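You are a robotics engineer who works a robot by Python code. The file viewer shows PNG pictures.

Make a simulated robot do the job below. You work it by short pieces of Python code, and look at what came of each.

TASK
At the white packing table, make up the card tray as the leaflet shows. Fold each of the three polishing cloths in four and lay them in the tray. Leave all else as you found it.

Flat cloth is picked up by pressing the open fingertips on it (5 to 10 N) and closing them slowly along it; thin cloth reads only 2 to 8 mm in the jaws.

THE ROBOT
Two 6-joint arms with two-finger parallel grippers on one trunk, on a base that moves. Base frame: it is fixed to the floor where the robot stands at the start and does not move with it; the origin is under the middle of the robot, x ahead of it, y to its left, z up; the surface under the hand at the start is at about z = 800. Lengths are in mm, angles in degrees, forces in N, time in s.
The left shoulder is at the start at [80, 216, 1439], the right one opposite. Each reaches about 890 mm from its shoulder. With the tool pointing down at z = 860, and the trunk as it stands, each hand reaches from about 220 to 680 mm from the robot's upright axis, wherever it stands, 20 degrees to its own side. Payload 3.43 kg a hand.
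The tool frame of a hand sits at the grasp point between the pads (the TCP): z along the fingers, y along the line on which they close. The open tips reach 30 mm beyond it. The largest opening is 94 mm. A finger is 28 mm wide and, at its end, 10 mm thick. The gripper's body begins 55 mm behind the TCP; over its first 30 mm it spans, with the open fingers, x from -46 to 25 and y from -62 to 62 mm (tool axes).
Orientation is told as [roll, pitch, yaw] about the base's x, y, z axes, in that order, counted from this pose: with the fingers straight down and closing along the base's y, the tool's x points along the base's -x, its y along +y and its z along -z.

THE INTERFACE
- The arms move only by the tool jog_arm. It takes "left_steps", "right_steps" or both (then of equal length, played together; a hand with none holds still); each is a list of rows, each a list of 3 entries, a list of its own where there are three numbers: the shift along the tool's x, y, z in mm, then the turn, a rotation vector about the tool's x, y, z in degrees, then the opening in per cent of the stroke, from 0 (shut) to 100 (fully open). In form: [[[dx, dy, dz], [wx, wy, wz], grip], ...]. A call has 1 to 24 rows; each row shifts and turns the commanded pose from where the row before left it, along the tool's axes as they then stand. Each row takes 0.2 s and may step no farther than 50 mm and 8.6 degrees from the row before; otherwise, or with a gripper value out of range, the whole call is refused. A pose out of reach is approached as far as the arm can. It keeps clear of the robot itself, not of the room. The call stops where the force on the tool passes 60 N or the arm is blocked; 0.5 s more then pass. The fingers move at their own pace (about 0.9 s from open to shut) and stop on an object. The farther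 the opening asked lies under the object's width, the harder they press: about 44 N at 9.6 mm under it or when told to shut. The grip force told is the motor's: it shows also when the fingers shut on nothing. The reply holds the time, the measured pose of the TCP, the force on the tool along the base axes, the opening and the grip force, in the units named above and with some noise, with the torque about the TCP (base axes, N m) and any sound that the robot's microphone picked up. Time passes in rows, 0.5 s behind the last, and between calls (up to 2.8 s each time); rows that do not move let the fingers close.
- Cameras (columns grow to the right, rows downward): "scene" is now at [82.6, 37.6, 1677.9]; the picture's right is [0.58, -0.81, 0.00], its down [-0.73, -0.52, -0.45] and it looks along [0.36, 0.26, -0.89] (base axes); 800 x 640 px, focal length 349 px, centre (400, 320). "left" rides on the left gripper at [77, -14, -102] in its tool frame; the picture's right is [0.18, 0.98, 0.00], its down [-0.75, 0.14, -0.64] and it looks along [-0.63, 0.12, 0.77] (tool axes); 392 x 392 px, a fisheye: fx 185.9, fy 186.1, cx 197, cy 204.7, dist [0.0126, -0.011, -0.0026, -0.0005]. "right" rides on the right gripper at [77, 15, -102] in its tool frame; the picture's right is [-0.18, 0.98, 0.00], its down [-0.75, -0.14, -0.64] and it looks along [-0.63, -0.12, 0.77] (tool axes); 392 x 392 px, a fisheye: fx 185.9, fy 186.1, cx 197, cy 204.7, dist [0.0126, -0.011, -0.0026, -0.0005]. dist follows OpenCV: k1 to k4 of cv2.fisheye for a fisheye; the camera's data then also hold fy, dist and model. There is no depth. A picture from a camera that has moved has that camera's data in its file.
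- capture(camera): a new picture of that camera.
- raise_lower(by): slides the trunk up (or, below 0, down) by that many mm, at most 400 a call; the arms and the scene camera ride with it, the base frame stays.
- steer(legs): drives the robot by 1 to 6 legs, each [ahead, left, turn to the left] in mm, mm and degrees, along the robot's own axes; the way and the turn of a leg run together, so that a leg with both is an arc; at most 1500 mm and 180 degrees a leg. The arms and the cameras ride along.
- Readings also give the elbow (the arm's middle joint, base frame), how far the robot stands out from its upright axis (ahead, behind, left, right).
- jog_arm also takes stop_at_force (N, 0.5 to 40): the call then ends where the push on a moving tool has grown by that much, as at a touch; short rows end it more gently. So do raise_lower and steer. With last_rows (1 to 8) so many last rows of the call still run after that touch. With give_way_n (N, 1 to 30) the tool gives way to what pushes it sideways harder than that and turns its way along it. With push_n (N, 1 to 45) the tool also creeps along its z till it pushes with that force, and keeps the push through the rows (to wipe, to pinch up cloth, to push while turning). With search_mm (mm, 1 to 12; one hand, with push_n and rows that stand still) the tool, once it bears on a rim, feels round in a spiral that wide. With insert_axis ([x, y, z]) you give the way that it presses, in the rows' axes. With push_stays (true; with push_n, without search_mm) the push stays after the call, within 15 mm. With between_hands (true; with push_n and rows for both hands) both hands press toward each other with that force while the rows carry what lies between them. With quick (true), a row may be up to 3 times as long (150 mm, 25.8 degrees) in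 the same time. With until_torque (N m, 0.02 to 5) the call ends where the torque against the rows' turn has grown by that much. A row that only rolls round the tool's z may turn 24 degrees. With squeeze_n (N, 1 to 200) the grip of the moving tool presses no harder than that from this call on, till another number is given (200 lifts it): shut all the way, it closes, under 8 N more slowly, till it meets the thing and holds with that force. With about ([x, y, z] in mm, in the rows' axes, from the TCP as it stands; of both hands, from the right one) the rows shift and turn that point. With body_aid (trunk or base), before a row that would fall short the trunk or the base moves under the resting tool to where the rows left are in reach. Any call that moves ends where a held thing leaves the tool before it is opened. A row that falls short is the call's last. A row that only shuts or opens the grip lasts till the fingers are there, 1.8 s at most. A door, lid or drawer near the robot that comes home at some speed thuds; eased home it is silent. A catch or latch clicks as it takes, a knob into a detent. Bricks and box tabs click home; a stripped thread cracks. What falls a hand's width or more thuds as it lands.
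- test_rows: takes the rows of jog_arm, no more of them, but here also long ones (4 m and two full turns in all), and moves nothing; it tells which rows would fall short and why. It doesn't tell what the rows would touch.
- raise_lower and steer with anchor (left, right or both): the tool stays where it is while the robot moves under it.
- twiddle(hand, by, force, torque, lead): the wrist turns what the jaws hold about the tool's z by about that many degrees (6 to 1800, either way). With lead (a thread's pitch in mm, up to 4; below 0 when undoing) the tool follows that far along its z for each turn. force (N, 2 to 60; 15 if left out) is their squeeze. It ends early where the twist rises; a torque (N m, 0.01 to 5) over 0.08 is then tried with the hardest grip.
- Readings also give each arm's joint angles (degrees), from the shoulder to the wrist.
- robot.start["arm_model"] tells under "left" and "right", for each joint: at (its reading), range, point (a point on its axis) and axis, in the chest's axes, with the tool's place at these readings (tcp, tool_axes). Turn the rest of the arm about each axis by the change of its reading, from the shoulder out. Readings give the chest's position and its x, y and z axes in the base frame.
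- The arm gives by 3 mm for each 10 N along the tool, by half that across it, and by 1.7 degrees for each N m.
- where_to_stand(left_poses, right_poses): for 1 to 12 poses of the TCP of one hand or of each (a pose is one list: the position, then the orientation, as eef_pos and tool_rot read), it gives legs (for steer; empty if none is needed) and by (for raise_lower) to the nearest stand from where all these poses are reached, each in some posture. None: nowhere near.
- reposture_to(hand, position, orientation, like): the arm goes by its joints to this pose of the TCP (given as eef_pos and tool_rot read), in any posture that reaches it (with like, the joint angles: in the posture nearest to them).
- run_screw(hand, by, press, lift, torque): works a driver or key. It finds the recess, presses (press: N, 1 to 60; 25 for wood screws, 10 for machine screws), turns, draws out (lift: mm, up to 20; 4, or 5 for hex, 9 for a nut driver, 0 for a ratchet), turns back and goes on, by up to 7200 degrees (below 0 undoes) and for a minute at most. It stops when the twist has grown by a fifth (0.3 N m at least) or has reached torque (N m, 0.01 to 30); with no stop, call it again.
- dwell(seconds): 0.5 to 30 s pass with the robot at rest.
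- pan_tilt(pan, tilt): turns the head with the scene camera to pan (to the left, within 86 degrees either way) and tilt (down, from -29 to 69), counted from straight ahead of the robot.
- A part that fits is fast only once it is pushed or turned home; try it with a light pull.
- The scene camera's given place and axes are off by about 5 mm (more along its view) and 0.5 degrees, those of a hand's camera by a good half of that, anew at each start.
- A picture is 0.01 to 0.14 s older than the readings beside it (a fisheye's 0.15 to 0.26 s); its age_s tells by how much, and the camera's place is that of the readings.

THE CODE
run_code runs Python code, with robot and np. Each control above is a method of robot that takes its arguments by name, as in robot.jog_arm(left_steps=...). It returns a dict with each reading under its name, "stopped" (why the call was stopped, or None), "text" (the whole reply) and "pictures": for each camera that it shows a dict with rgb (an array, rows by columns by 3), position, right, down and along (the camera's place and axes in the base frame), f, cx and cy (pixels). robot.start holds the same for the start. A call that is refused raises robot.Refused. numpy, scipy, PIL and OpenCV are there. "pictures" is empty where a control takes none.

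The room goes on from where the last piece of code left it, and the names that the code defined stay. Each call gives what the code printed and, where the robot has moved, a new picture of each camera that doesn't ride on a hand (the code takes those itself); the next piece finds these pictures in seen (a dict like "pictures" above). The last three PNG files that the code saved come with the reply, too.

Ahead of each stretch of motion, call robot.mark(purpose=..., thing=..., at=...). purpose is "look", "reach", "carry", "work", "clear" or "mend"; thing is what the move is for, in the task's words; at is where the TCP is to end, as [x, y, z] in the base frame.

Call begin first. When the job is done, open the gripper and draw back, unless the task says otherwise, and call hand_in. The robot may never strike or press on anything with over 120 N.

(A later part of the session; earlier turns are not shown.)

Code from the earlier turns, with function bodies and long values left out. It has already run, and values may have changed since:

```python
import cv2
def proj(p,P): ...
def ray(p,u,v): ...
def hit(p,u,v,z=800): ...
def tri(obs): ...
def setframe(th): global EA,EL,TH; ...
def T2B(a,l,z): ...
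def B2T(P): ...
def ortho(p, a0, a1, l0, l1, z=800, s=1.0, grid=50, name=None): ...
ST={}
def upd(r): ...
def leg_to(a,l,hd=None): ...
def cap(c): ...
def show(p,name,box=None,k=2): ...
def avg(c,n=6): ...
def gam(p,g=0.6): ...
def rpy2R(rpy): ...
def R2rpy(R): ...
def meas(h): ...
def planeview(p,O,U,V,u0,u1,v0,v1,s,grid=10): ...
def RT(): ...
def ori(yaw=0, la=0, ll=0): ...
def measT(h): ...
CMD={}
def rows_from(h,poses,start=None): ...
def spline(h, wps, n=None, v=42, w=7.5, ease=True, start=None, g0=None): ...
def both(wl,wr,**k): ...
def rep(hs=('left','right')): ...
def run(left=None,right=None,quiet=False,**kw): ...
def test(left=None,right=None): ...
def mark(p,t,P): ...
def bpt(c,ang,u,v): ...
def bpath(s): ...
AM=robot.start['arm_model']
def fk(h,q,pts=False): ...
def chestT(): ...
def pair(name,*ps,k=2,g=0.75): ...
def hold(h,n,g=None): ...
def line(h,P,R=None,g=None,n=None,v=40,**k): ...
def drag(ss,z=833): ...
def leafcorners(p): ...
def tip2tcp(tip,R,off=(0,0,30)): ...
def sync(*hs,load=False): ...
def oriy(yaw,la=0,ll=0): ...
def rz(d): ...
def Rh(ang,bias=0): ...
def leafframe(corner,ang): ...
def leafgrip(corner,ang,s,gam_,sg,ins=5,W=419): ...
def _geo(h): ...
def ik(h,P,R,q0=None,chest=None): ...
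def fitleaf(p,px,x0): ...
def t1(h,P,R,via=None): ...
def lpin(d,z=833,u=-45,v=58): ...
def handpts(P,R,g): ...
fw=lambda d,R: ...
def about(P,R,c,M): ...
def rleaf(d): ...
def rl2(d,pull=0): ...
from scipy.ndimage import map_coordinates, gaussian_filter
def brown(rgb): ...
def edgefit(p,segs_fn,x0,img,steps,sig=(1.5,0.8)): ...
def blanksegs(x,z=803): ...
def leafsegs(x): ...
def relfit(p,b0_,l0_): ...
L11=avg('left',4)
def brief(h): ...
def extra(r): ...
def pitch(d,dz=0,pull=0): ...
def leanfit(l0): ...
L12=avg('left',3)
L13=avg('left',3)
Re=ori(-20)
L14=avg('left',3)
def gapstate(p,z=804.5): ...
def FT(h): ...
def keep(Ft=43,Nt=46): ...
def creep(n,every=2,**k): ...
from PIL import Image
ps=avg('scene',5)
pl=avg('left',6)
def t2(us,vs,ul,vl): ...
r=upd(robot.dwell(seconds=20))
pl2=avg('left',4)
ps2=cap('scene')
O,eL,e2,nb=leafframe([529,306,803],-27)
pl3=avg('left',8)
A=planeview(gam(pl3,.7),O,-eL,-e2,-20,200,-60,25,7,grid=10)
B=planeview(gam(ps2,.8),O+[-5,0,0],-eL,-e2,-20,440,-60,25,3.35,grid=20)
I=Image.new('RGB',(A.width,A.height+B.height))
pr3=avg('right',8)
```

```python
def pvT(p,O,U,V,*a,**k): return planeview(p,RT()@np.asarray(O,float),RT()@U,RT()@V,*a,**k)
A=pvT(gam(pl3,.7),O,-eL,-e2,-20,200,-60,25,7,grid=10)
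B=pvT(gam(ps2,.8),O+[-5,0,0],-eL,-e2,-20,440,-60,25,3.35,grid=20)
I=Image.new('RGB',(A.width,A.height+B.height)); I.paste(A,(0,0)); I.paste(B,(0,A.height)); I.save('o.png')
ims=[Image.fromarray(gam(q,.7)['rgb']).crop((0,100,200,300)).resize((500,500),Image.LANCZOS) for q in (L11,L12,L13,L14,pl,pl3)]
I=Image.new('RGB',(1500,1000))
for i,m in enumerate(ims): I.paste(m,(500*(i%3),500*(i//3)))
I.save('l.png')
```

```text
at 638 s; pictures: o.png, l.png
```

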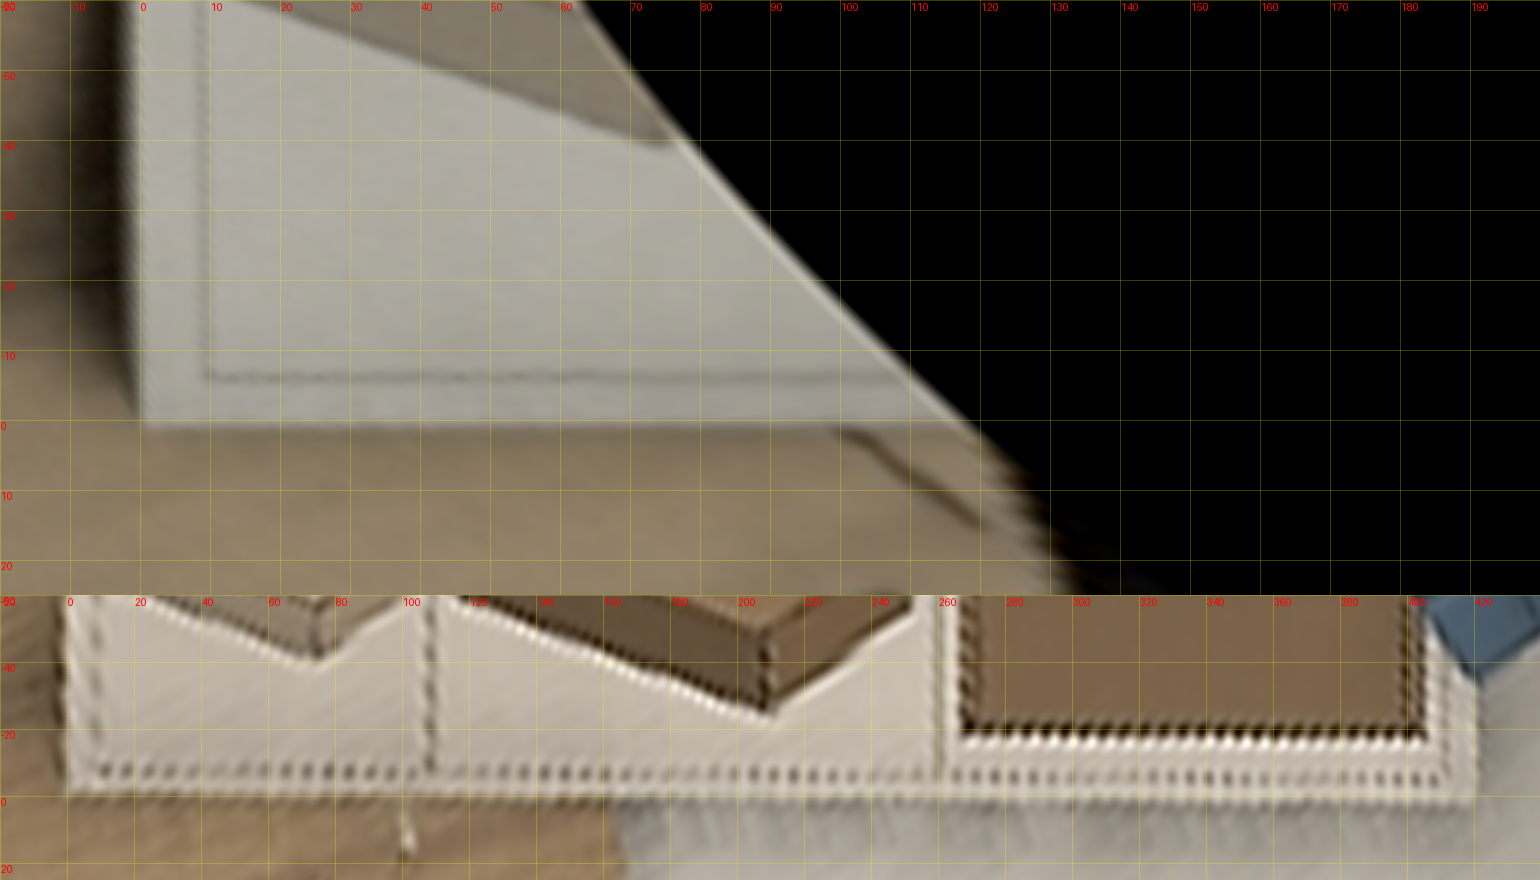

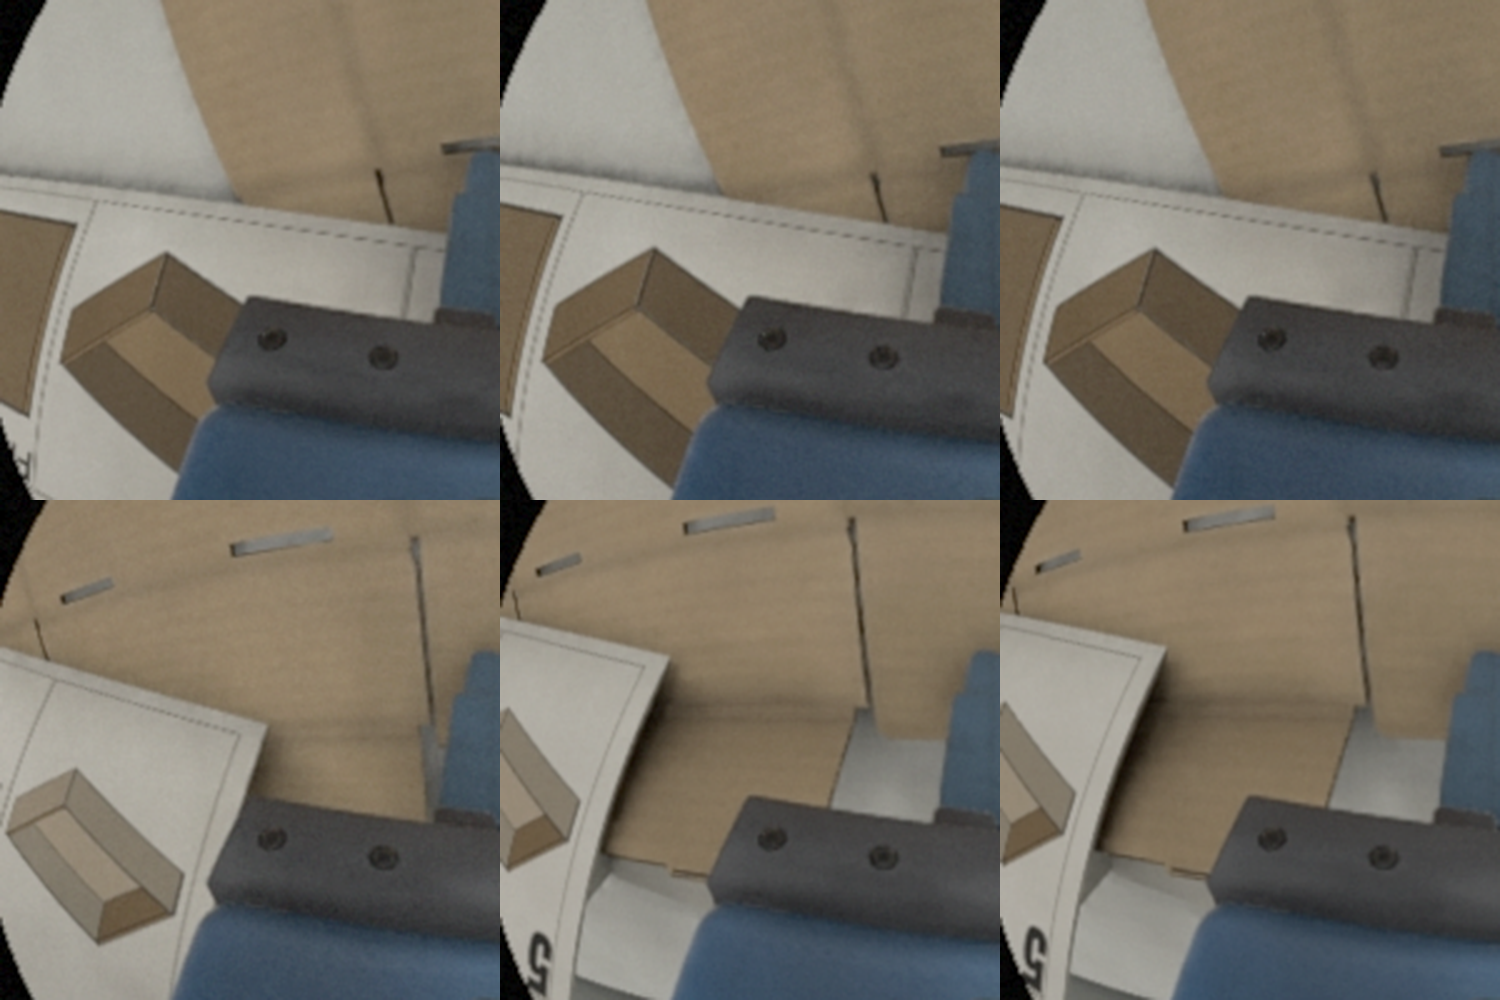

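```python
upd(robot.dwell(seconds=0.5))
PRm,RRm=measT('right'); PLm,_=measT('left')
mark('mend','leaflet (ease the pull, set it down)',PRm+[0,0,-6])
a,b=both([(np.array([PLm[0],PLm[1],826]),Re,0)],[(PRm+[0.5,1.5,-6],RRm,0)],v=5)
run(a,b)
mark('mend','card blank (hold it down by the far left ear)',[568,396,833])
a=spline('left',[([PLm[0],PLm[1],838],Re,0),([568,398,839],Re,0),([568,396,829],Re,0)],v=9)
b=[(CMD['right'][0],CMD['right'][1],22)]*len(a)
run(a,b)
ps=avg('scene',3); pl=avg('left',3); pr=cap('right')
xb,xl=relfit(ps,[375,330,-12.6],[525,306,-27,30])
pair('h.png',pl,pr)
ortho(gam(pl,.7),480,620,240,460,z=803,s=5,grid=10,name='o.png')
```

```text
left P [569.9 421.8 832.9] cmd-meas [-0.3  0.2 -6.9] z [ 0.    0.01 -1.  ] F [-1.8 -4.9 21.1] w 0.0 gf 34.3 J [-7.7, 30.4, 0.0, 42.0, -0.3, -72.5, -12.6]
right P [357.8 -96.9 866.5] cmd-meas [ 0.3  1.8 -1.1] z [ 0.14  0.85 -0.51] F [-1.6 -2.4 -0.1] w 2.4 gf 44.0 J [51.7, 16.2, 0.0, 51.9, 43.1, -110.2, -99.5]
left P [566.7 400.9 833.2] cmd-meas [ 1.3 -4.9 -4.2] z [-0.    0.02 -1.  ] F [-3.8  4.9 20.1] w 0.0 gf 34.5 J [-10.6, 30.8, 0.0, 41.4, -1.2, -72.6, -9.4]
right P [359.  -94.4 866.7] cmd-meas [-0.9 -0.8 -1.3] z [ 0.14  0.84 -0.52] F [-0.3 -0.8 -0.3] w 20.6 gf 0.0 J [51.5, 15.6, 0.0, 53.1, 42.8, -109.8, -99.3]
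[376.7 331.5 -13. ] [522.7 309.2 -27.   27.4] rel 14.1 corner u,v 147.3 11.0
at 649 s; pictures: scene, h.png, o.png
```

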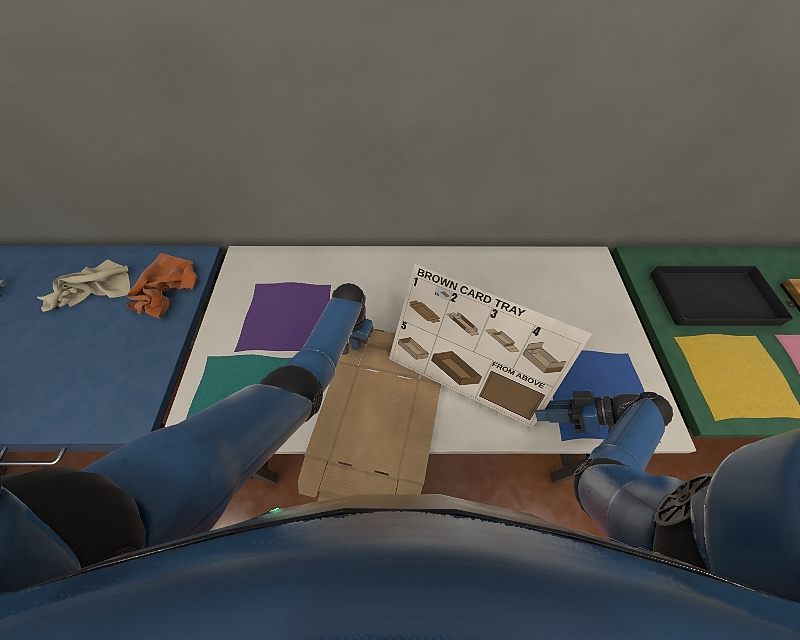

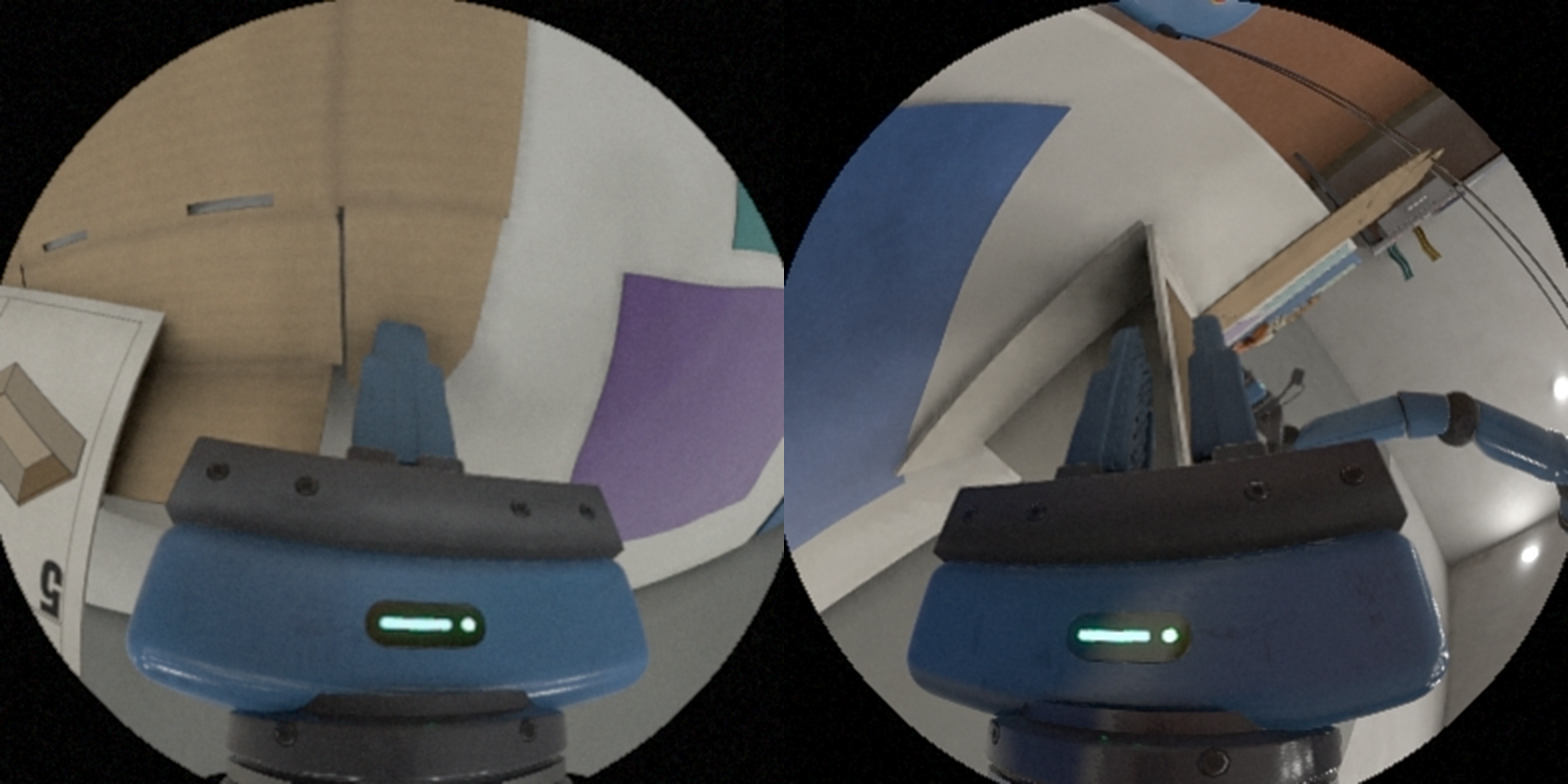

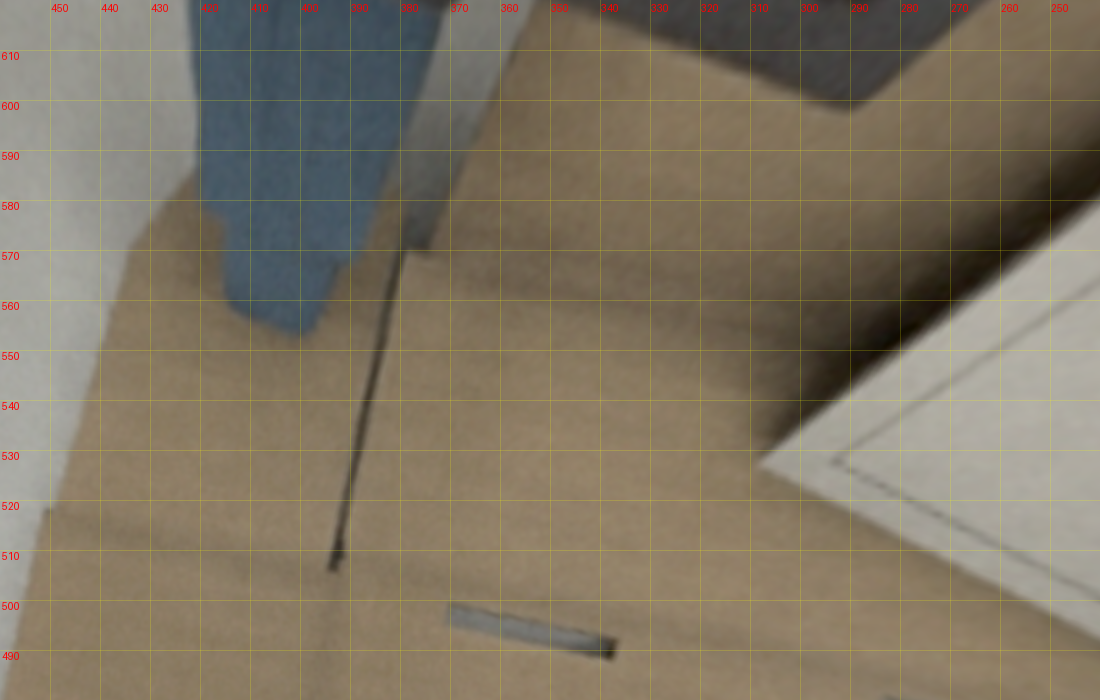

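```python
LEAN=np.radians(27.5); cor=[527,309,803]; ang=-27
O,eL,e2,nb=leafframe(cor,ang)
Pm,Rm=measT('right'); d=Pm-O
print('ins',d@eL+419,'s',d@e2,'nb',d@nb,'y.nb',Rm[:,1]@nb,Rm[:,1]@eL,Rm[:,1]@e2)
Pg,Rg=leafgrip(cor,ang,74,30,-1,ins=18); Pg=Pg+nb*(d@nb)
print(Pg.round(1),ik('right',Pg,Rg), handpts(Pg,Rg,22)[:,2].min())
dp=-eL
for s in (40,80,120,160): print(s,ik('right',Pg+dp*s,Rg))
ps_=line('right',Pg,Rg,22,v=12)
test(None,ps_)
```

```text
ins -16.653843092297905 s 71.9453758271233 nb 0.2519287603743754 y.nb -0.9998453190718423 0.017579841139459002 -0.0005358317251214093
[375.6 -63.9 868.5] (array([  48.47096426,   14.50890011,    0.        ,   51.76366221,
         49.43576302, -107.80499673,  -97.94415184]), np.float64(0.0)) 815.5505844160409
40 (array([  53.58153006,   18.14422378,    0.        ,   46.30559262,
         45.7696388 , -110.00852295, -102.67630502]), np.float64(0.0))
80 (array([  58.27897873,   23.19976254,    0.        ,   38.16411828,
         41.71702314, -110.67263482, -108.17269854]), np.float64(0.0))
120 (array([  62.55597258,   32.00178554,    0.        ,   22.27535419,
         36.90950951, -107.48200067, -115.88497896]), np.float64(3.5184538606005162))
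160 (array([  66.42507669,   38.04255549,    0.        ,   12.49047108,
         33.13778371, -106.17600019, -120.75158638]), np.float64(20.051049836589755))
TEST ['every row is in reach']
at 651 s; pictures: scene
```

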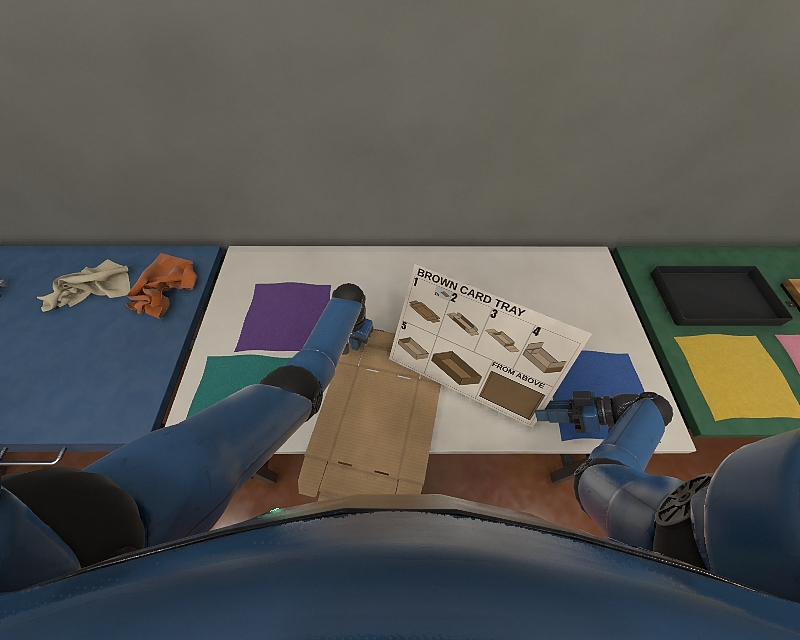

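```python
Pg,Rg=leafgrip(cor,ang,77,30,-1,ins=18)
mark('mend','leaflet (grip its edge anew)',Pg)
b=line('right',Pg,Rg,22,v=12)+[(Pg,Rg,0)]*4
run(None,b)
dpull=Pg-measT('left')[0]; dpull[2]=0; dpull/=np.linalg.norm(dpull); print(dpull)
mark('mend','leaflet (pull it off the blank)',Pg+dpull*40)
PL0=measT('left')[0]
a,b=both([(np.array([PL0[0]+1,PL0[1]+2,816.5]),Re,0)],[(Pg+dpull*4+[0,0,2],Rg,0)],v=4)
run(a,b)
P0=measT('right')[0]; L0=measT('left')[0]
run(None,line('right',CMD['right'][0]+dpull*22,n=7)+[(CMD['right'][0]+dpull*22,Rg,0)]*2)
print(measT('right')[0]-P0, measT('left')[0]-L0); rep()
plA=avg('left',3); tA=ST['time_s']
ortho(gam(plA,.7),480,620,240,460,z=803,s=5,grid=10,name='o.png')
```

```text
right P [377.6 -63.8 872. ] cmd-meas [-1.  -0.6 -0.7] z [ 0.18  0.88 -0.45] F [ 0.6 -0.1 -1.1] w 7.0 gf 44.2 J [48.2, 14.3, 0.0, 53.1, 49.6, -108.4, -97.0]
[-0.37968865 -0.92511433  0.        ]
left P [567.6 400.6 832.4] cmd-meas [  0.7   1.6 -15.9] z [-0.  0. -1.] F [-12.6  -8.1  49.3] w 0.0 gf 33.9 J [-10.1, 32.0, 0.0, 38.8, -0.1, -71.1, -10.5]
right P [374.4 -62.3 872.7] cmd-meas [ 0.8 -5.8  0.6] z [ 0.19  0.87 -0.45] F [ 7.3 12.4 -2.6] w 7.0 gf 44.0 J [48.1, 13.7, 0.0, 53.9, 49.8, -108.1, -96.8]
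right P [368.8 -70.7 871.8] cmd-meas [ -2.1 -17.8   1.5] z [ 0.19  0.87 -0.45] F [17.5 42.   0.4] w 7.3 gf 44.0 J [49.7, 14.6, 0.0, 52.3, 48.6, -108.9, -98.1]
[-5.51716765 -8.35528941 -0.9       ] [ 0.10396024 -4.41918457  0.3       ]
left P [567.7 396.2 832.7] cmd-meas [  0.6   6.  -16.2] z [-0.01 -0.02 -1.  ] F [-13.7 -23.8  51.5] w 0.0 gf 34.1 J [-10.3, 32.2, 0.0, 38.6, 1.2, -71.4, -10.7]
right P [368.8 -70.7 871.8] cmd-meas [ -2.1 -17.8   1.5] z [ 0.19  0.87 -0.45] F [17.5 42.   0.4] w 7.3 gf 44.0 J [49.7, 14.6, 0.0, 52.3, 48.6, -108.9, -98.1]
at 660 s; pictures: scene, o.png
```

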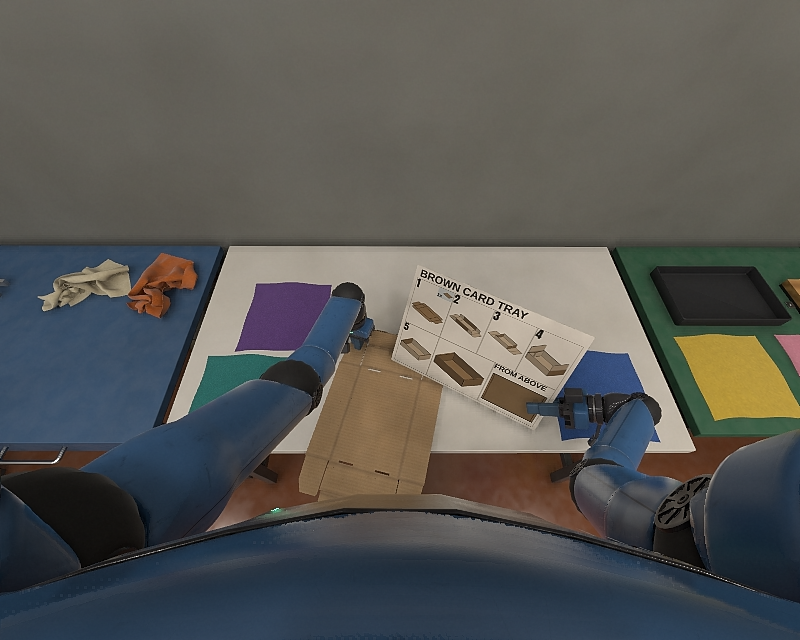

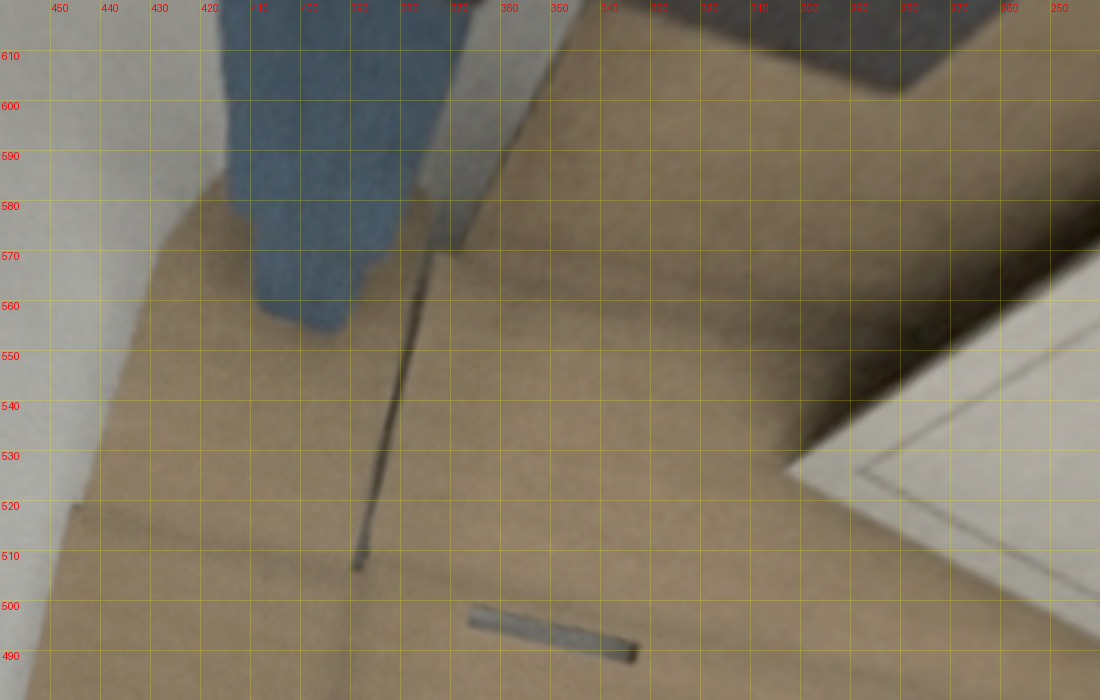

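```python
def og(p,a0,a1,l0,l1,s=5):
    return np.asarray(ortho(gam(p,.7),a0,a1,l0,l1,z=803,s=s,grid=0)).astype(np.float32)
def trk(p0,p1,c,c1=None,r=12,sr=14,s=5):
    c1=c if c1 is None else c1
    T=og(p0,c[0]-r,c[0]+r,c[1]-r,c[1]+r,s); S=og(p1,c1[0]-r-sr,c1[0]+r+sr,c1[1]-r-sr,c1[1]+r+sr,s)
    f=lambda x: gaussian_filter(x,(1.5,1.5,0))-gaussian_filter(x,(20,20,0))*0.0
    M=cv2.matchTemplate(f(S),f(T),cv2.TM_CCOEFF_NORMED); _,mx,_,(x,y)=cv2.minMaxLoc(M)
    return np.array([c1[0]+sr-y/s,c1[1]+sr-x/s]),mx
TR=dict(p=plA,cor=np.array([526.,302.5]),hin=np.array([506.,388.5]),slot=np.array([489.5,333.5]))
def track(p):
    out={}
    for k in('cor','hin','slot'):
        out[k],q=trk(TR['p'],p,TR[k]); out[k+'q']=round(q,2)
    d=out['hin']-out['slot']; t=np.arctan2(-d[0],d[1])+np.radians(16.7-12.5)
    e=out['cor']-out['hin']; u=e@[np.cos(t),np.sin(t)]; v=e@[-np.sin(t),np.cos(t)]+88.5
    print('t',ST['time_s'],'cor',out['cor'].round(1),'hin',out['hin'].round(1),'blank ang',round(np.degrees(t),1),'corner beyond hinge',round(u,1),'v',round(v,1),[out[k+'q'] for k in('cor','hin','slot')])
    TR.update(p=p,cor=out['cor'],hin=out['hin'],slot=out['slot'])
track(plA)
for i in range(2):
    ok=creep(2,every=2,Ft=45,Nt=46); p=avg('left',2); track(p)
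    if not ok: break
ortho(gam(p,.7),480,620,240,460,z=803,s=5,grid=10,name='o.png')
ps=cap('scene'); xb,xl=relfit(ps,xb,xl)
```

```text
t 658.1 cor [526.  302.5] hin [506.  388.5] blank ang -12.5 corner beyond hinge 38.1 v 8.9 [1.0, 1.0, 1.0]
725.5 l P[568.9 395.9 832.7] F[ -9.4 -21.8  44.3] T[-0.52  0.68  0.05] r P[365.4 -81.3 872.1] F[11.3 28.1 -1.5] T[-0.01  0.29  0.09] 7.0 []
t 725.5 cor [517.2 297.3] hin [504.6 383.7] blank ang -13.1 corner beyond hinge 31.9 v 7.2 [0.99, 0.91, 0.95]
758.0 l P[569.3 395.6 832.7] F[ -7.6 -23.7  41.6] T[-0.49  0.6   0.11] r P[363.  -85.7 872.1] F[13.1 29.6  0.2] T[0.23 0.18 0.05] 7.0 ['the trunk leant on something, up to 5 N']
>> None ['the trunk leant on something, up to 6 N']
789.3 l P[570.  395.1 832.7] F[ -7.3 -24.7  44.7] T[-0.6   0.65  0.16] r P[361.  -90.6 872.2] F[13.9 32.6  0.1] T[ 0.04 -0.    0.19] 7.0 ['the trunk leant on something, up to 9 N']
t 789.3 cor [510.8 292.5] hin [503.8 379.1] blank ang -14.2 corner beyond hinge 28.0 v 6.3 [0.99, 0.9, 0.92]
[378.3 321.5 -15.6] [513.2 308.1 -26.4  26. ] rel 10.8 corner u,v 133.5 23.4
at 792 s; pictures: scene, o.png
```

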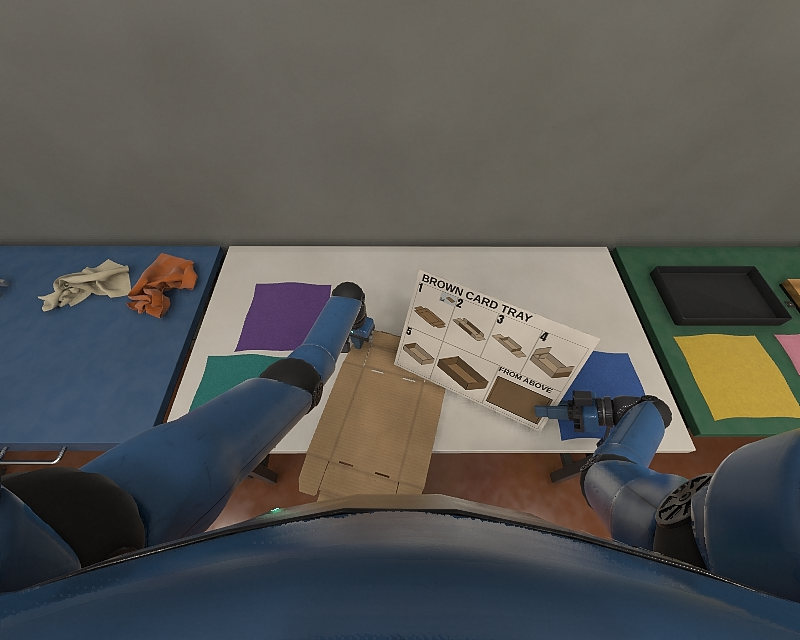

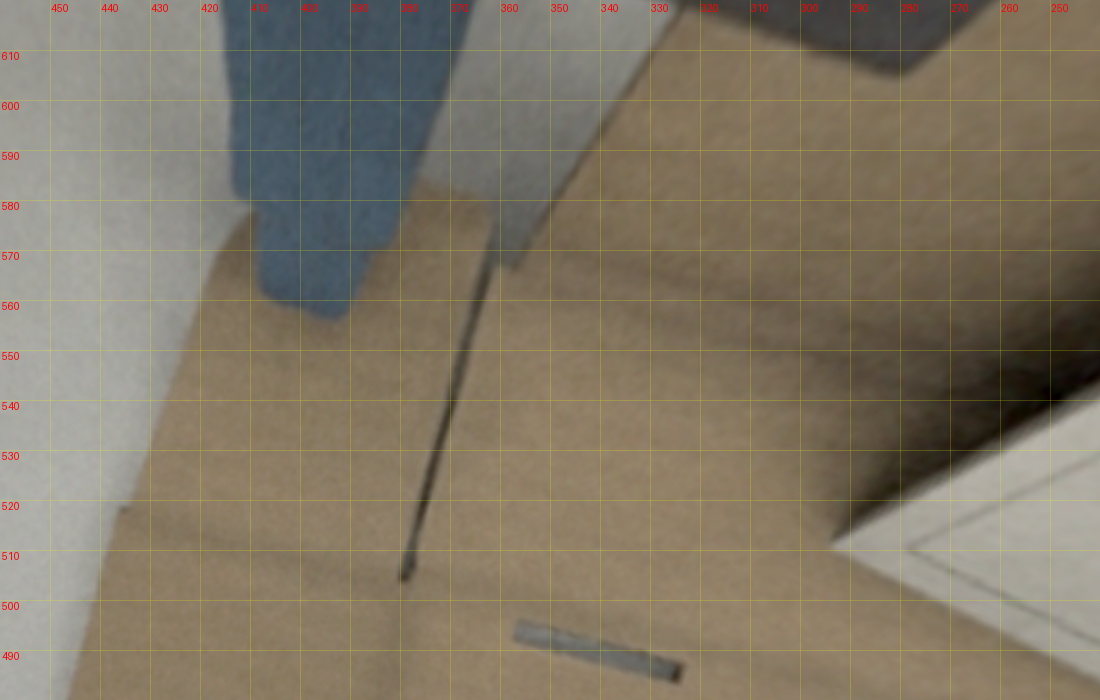

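```python
print(ST['text'][-900:])
PRm,RRm=measT('right'); PLm,_=measT('left')
mark('mend','card blank (move it clear of the trunk)',PRm+[25,0,0])
a,b=both([(np.array([PLm[0],PLm[1],827]),Re,0)],[(PRm+[1,2,0],RRm,0)],v=7)
run(a,b)
a,b=both([(np.array([PLm[0],PLm[1],842]),Re,0),(np.array([PLm[0]-8,PLm[1]-12,848]),Re,0)],[(PRm+[1,2,0],RRm,0),(PRm+[26,2,0],RRm,0)],v=8)
r=run(a,b)
ps=avg('scene',3); pl=avg('left',3)
xb,xl=relfit(ps,[403,321,-15],[535,294,-26,26])
ortho(gam(pl,.7),480,640,200,460,z=803,s=4,grid=10,name='o.png')
pair('h.png',pl,cap('right'))
```

```text
Traceback (most recent call last):
  File "code75", line 2, in <module>
    print(ST['text'][-900:])
          ~~^^^^^^^^
KeyError: 'text'
at 792 s; pictures: none, as the robot has not moved
```

```python
r=upd(robot.dwell(seconds=0.5)); print(r['text'][-1500:])
PRm,RRm=measT('right'); PLm,_=measT('left')
mark('mend','card blank (move it clear of the trunk)',PRm+[25,0,0])
a,b=both([(np.array([PLm[0],PLm[1],827]),Re,0)],[(PRm+[1,2,0],RRm,0)],v=7)
run(a,b)
a,b=both([(np.array([PLm[0],PLm[1],842]),Re,0),(np.array([PLm[0]-8,PLm[1]-12,848]),Re,0)],[(PRm+[1,2,0],RRm,0),(PRm+[26,2,0],RRm,0)],v=8)
r=run(a,b)
ps=avg('scene',3); pl=avg('left',3)
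xb,xl=relfit(ps,[403,321,-15],[535,294,-26,26])
ortho(gam(pl,.7),480,640,200,460,z=803,s=4,grid=10,name='o.png')
pair('h.png',pl,cap('right'))
```

```text
time_s: 794.4
left_eef_pos: [225.6, 656.0, 832.7]
left_tool_rot: [-1.0, -0.2, 16.4]
left_ft_force: [9.2, -24.0, 42.6]
left_mean force: [8.75, -24.03, 44.82]
left_wrist_torque: [-0.8, 0.08, 0.17]
left_grip_width: 0.0
left_finger_force: 34.3
left_joint angles: [-10.3, 32.7, 0.0, 37.7, 1.1, -70.6, -10.3]
left_elbow: [-30.0, 534.0, 1177.0]
right_eef_pos: [344.8, 140.4, 872.2]
right_tool_rot: [46.1, -50.6, 61.3]
right_ft_force: [-6.3, 32.5, 0.1]
right_mean force: [-6.78, 33.81, -0.09]
right_wrist_torque: [0.13, 0.35, 0.18]
right_grip_width: 7.0
right_finger_force: 44.4
right_joint angles: [52.2, 17.4, 0.0, 48.0, 46.7, -110.3, -101.6]
right_elbow: [162.0, 49.0, 1127.0]
the trunk leant on something, up to 9 N
trunk travel left (down, up): [-792.0, 48.0]
robot x, y, heading: [-171.9, 215.2, 36.6]
stands out: [630.0, 390.0, 370.0, 600.0]
chest position: [-174.3, 209.8, 1461.4]
chest axes: [[0.8033, 0.5956, 0.0045], [-0.5956, 0.8033, -0.0005], [-0.0039, -0.0023, 1.0]]
head pan, tilt: [0.1, 58.0]
>> None ['the trunk leant on something, up to 12 N']
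left P [570.9 394.9 832.9] cmd-meas [-0.7  0.3 -5.9] z [ 0.01  0.01 -1.  ] F [ 0.9 -4.9 21.1] w 0.0 gf 34.0 J [-10.7, 31.7, 0.0, 39.8, -0.4, -71.3, -9.3]
right P [362.8 -90.8 873.3] cmd-meas [-0.8  1.9 -1.1] z [ 0.18  0.88 -0.44] F [ 3.  -3.3 -1.4] w 7.0 gf 43.9 J [51.9, 16.5, 0.0, 50.1, 47.1, -110.7, -101.2]
>> None ['the trunk leant on something, up to 11 N']
left P [560.1 385.9 843.7] cmd-meas [ 2.1 -2.8  4.3] z [-0.    0.01 -1.  ] F [1.4 1.4 1. ] w 0.0 gf 34.0 J [-12.3, 27.8, 0.0, 49.0, -0.8, -77.0, -7.9]
right P [388.1 -88.7 873. ] cmd-meas [-1.1 -0.3 -0.8] z [ 0.18  0.88 -0.44] F [-0.4 -1.9 -1. ] w 7.0 gf 43.4 J [49.4, 20.0, 0.0, 44.5, 48.1, -107.9, -100.5]
[382.3 328.8 -15.9] [529.9 297.5 -25.8  26.7] rel 10.0 corner u,v 150.5 10.2
at 803 s; pictures: scene, o.png, h.png
```

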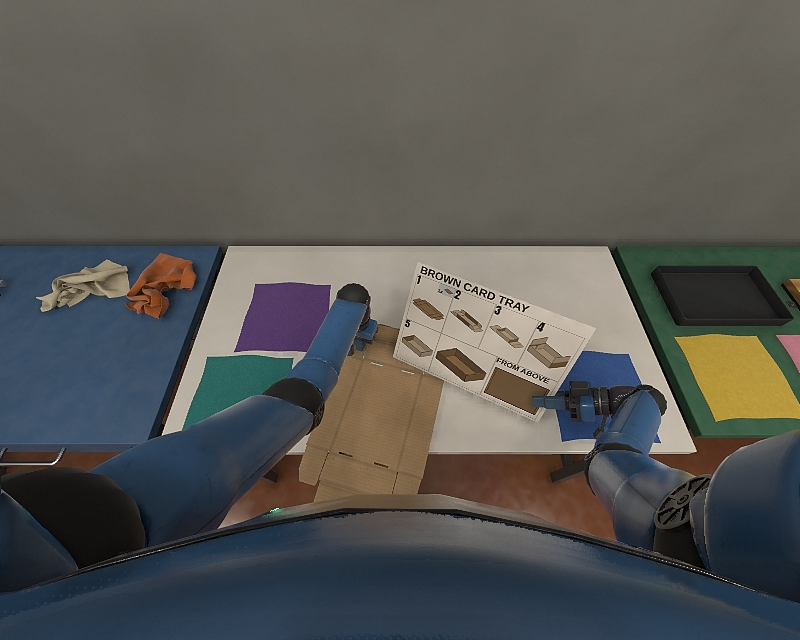

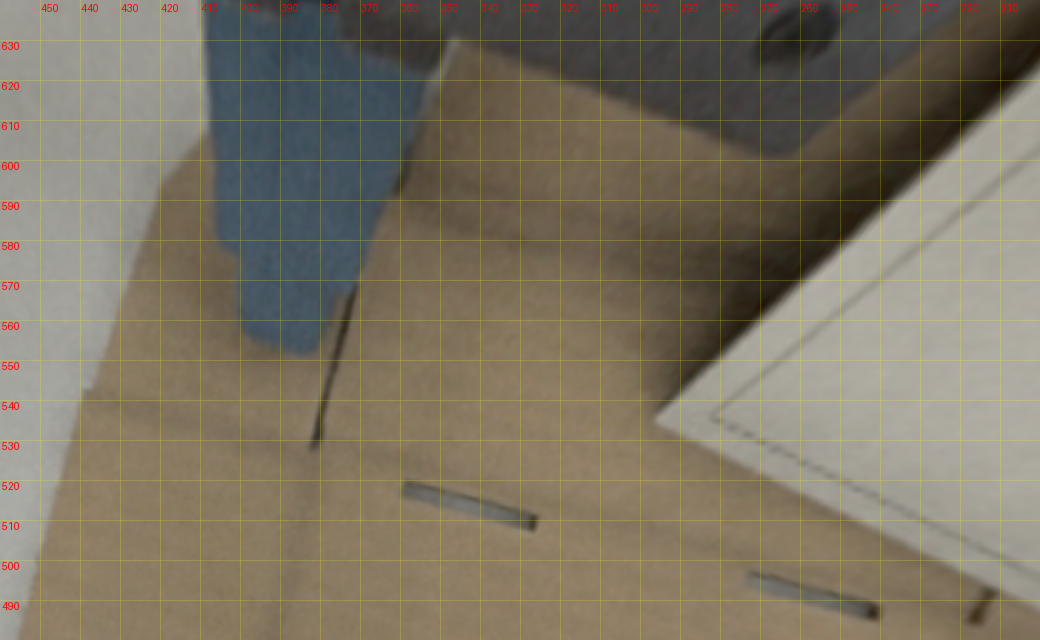

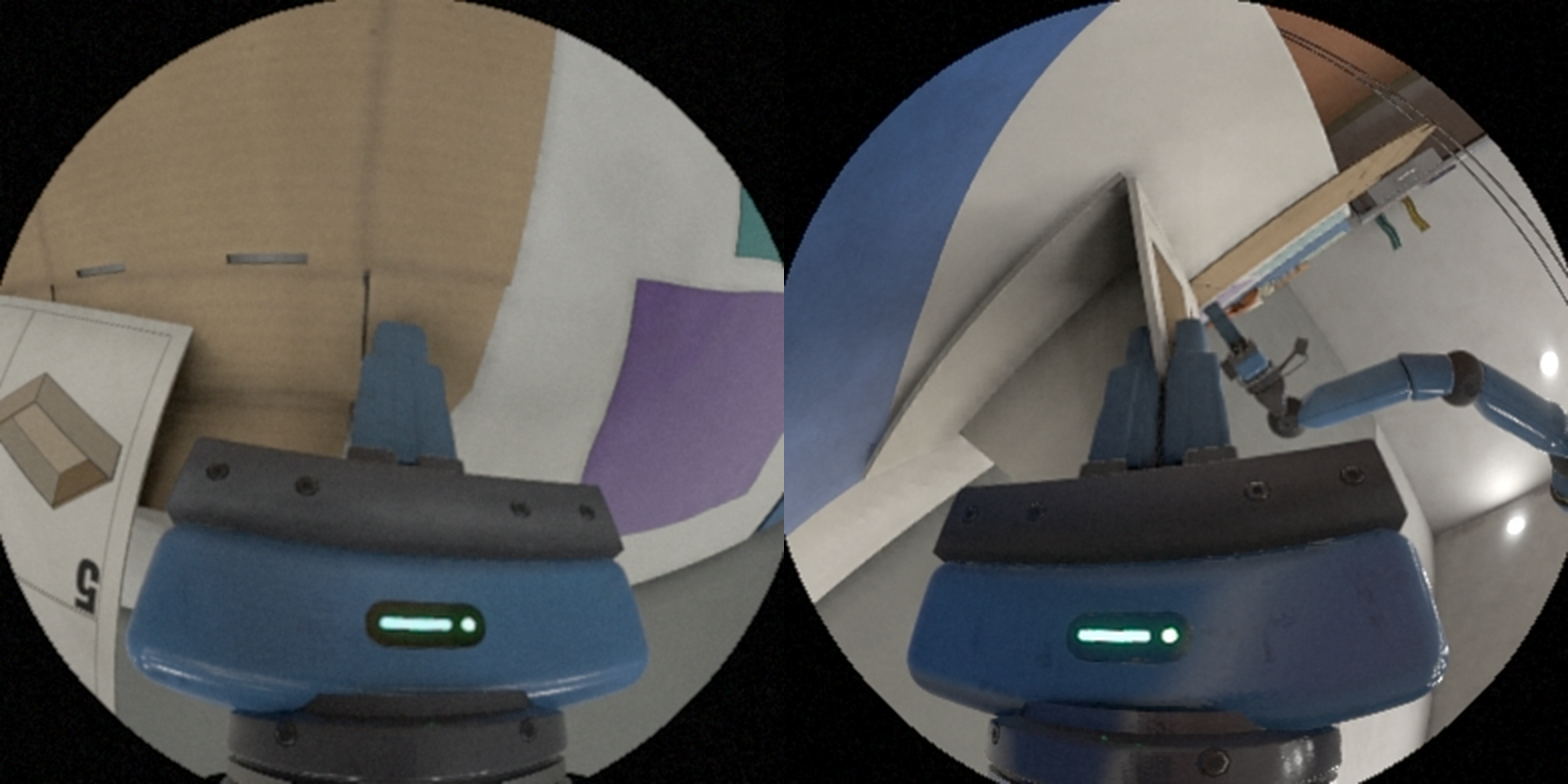

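```python
TR=dict(p=pl,cor=np.array([535.,296.]),hin=np.array([527.,381.]),slot=np.array([509.5,326.5]))
track(pl)
r=upd(robot.dwell(seconds=25)); print(extra(r))
p=avg('left',3); track(p)
ps=avg('scene',3)
show(gam(ps,.8),'s.png',(270,300,490,520),5)
show(gam(avg('right',3),.7),'r.png',(170,40,370,200),6)
```

```text
t 798.3 cor [535. 296.] hin [527. 381.] blank ang -13.6 corner beyond hinge 27.8 v 7.8 [1.0, 1.0, 1.0]
[]
t 830.3 cor [535.2 296. ] hin [528.8 381. ] blank ang -13.8 corner beyond hinge 26.5 v 7.5 [0.99, 0.96, 0.97]
at 836 s; pictures: scene, s.png, r.png
```

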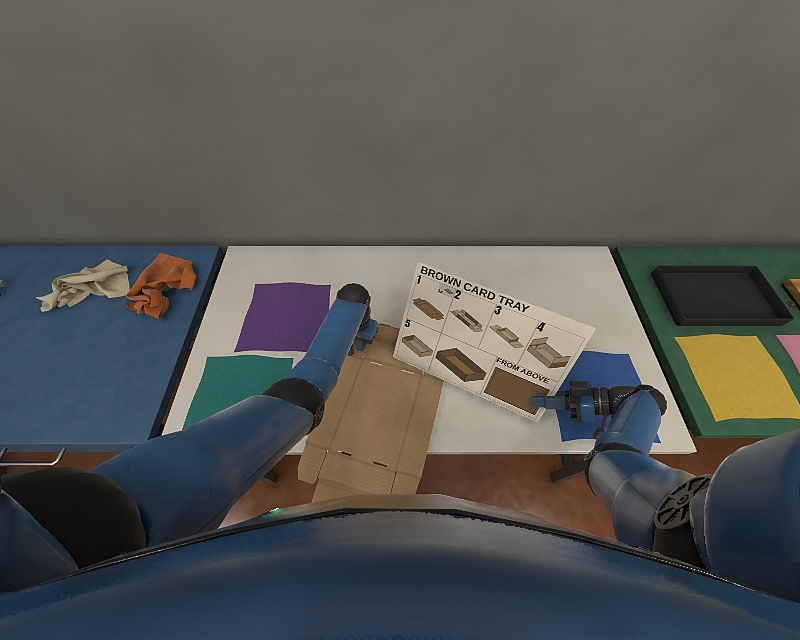

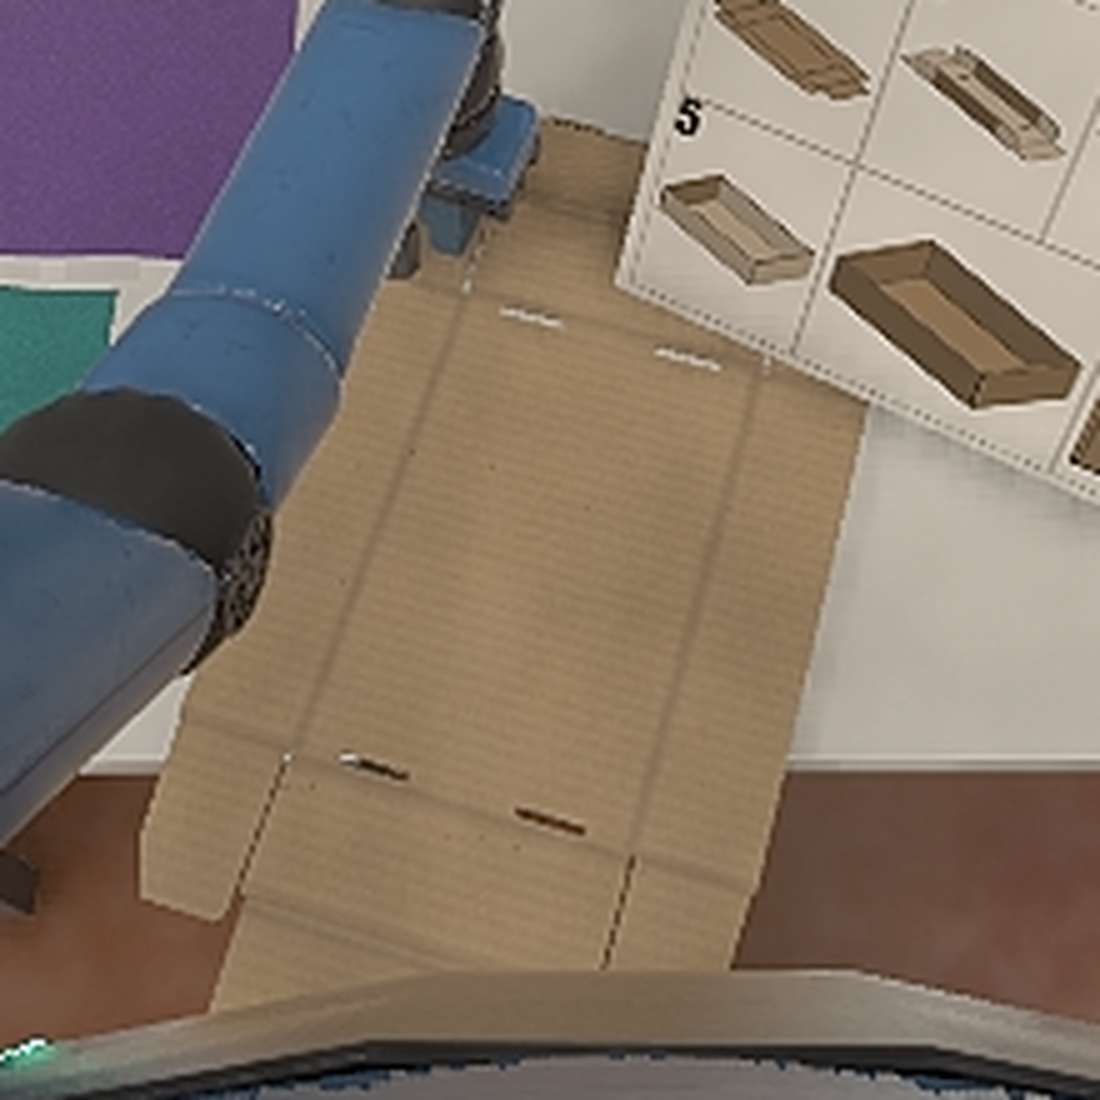

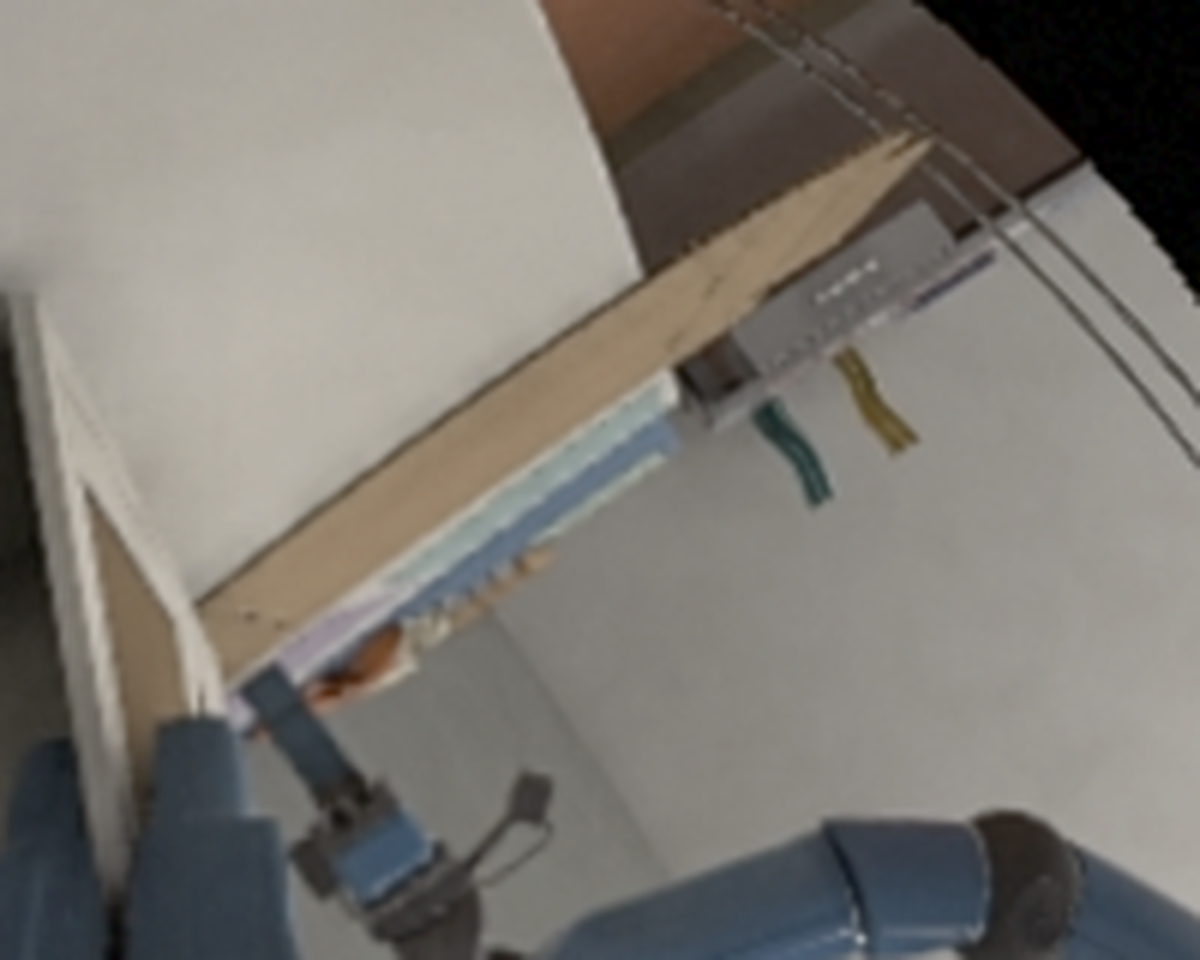

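```python
C,CR=chestT(); print(C)
LEAN=np.radians(27)
for dl in (-100,-150,-180):
    print('base',dl)
    for prog in (0,80,160,195):
        O,eL,e2,nb=leafframe([537,296,803],-17)
        Pg,Rg=leafgrip(O-eL*prog,-17,77,30,-1,ins=18)
        q,v=ik('right',Pg,Rg,chest=C+[0,dl,0]); print(prog,Pg.round(),q.round(),round(v,1))
    for P in ([555,390,833],[560,430,833]):
        q,v=ik('left',P,Re,chest=C+[0,dl,0]); print('L',q.round(),round(v,1))
print(np.array(AM['right']['range']))
```

```text
[  -9.70010847  271.41694475 1461.3       ]
base -100
0 [453. -98. 872.] [  33.   24.    0.   38.   52. -101.  -98.] 0.0
80 [ 430. -174.  872.] [  42.   38.    0.   12.   44.  -99. -113.] 7.7
160 [ 406. -251.  872.] [  50.   40.    0.   12.   39. -105. -116.] 34.8
195 [ 396. -284.  872.] [  53.   41.    0.   12.   36. -107. -118.] 49.1
L [  0.  25.   0.  52.   0. -77. -20.] 0.0
L [  5.  26.   0.  49.   0. -75. -25.] 0.0
base -150
0 [453. -98. 872.] [ 27.  18.   0.  48.  56. -99. -92.] 0.0
80 [ 430. -174.  872.] [  37.   23.    0.   40.   50. -104. -100.] 0.0
160 [ 406. -251.  872.] [  46.   38.    0.   12.   41. -101. -115.] 8.7
195 [ 396. -284.  872.] [  50.   39.    0.   12.   39. -103. -117.] 21.2
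L [  6.  25.   0.  51.   0. -76. -26.] 0.0
L [ 10.  28.   0.  46.   0. -74. -31.] 0.0
base -180
0 [453. -98. 872.] [ 23.  15.   0.  52.  58. -97. -89.] 0.0
80 [ 430. -174.  872.] [  34.   18.    0.   47.   52. -104.  -96.] 0.0
160 [ 406. -251.  872.] [  44.   26.    0.   34.   45. -107. -107.] 0.0
195 [ 396. -284.  872.] [  47.   36.    0.   16.   41. -103. -115.] 5.7
L [  9.  26.   0.  49.   0. -75. -30.] 0.0
L [ 14.  30.   0.  43.   0. -73. -34.] 0.0
[[-107.  107.]
 [ -66.  124.]
 [   0.    0.]
 [   2.  147.]
 [-164.  164.]
 [-115.  115.]
 [-172.  172.]]
at 836 s; pictures: none, as the robot has not moved
```

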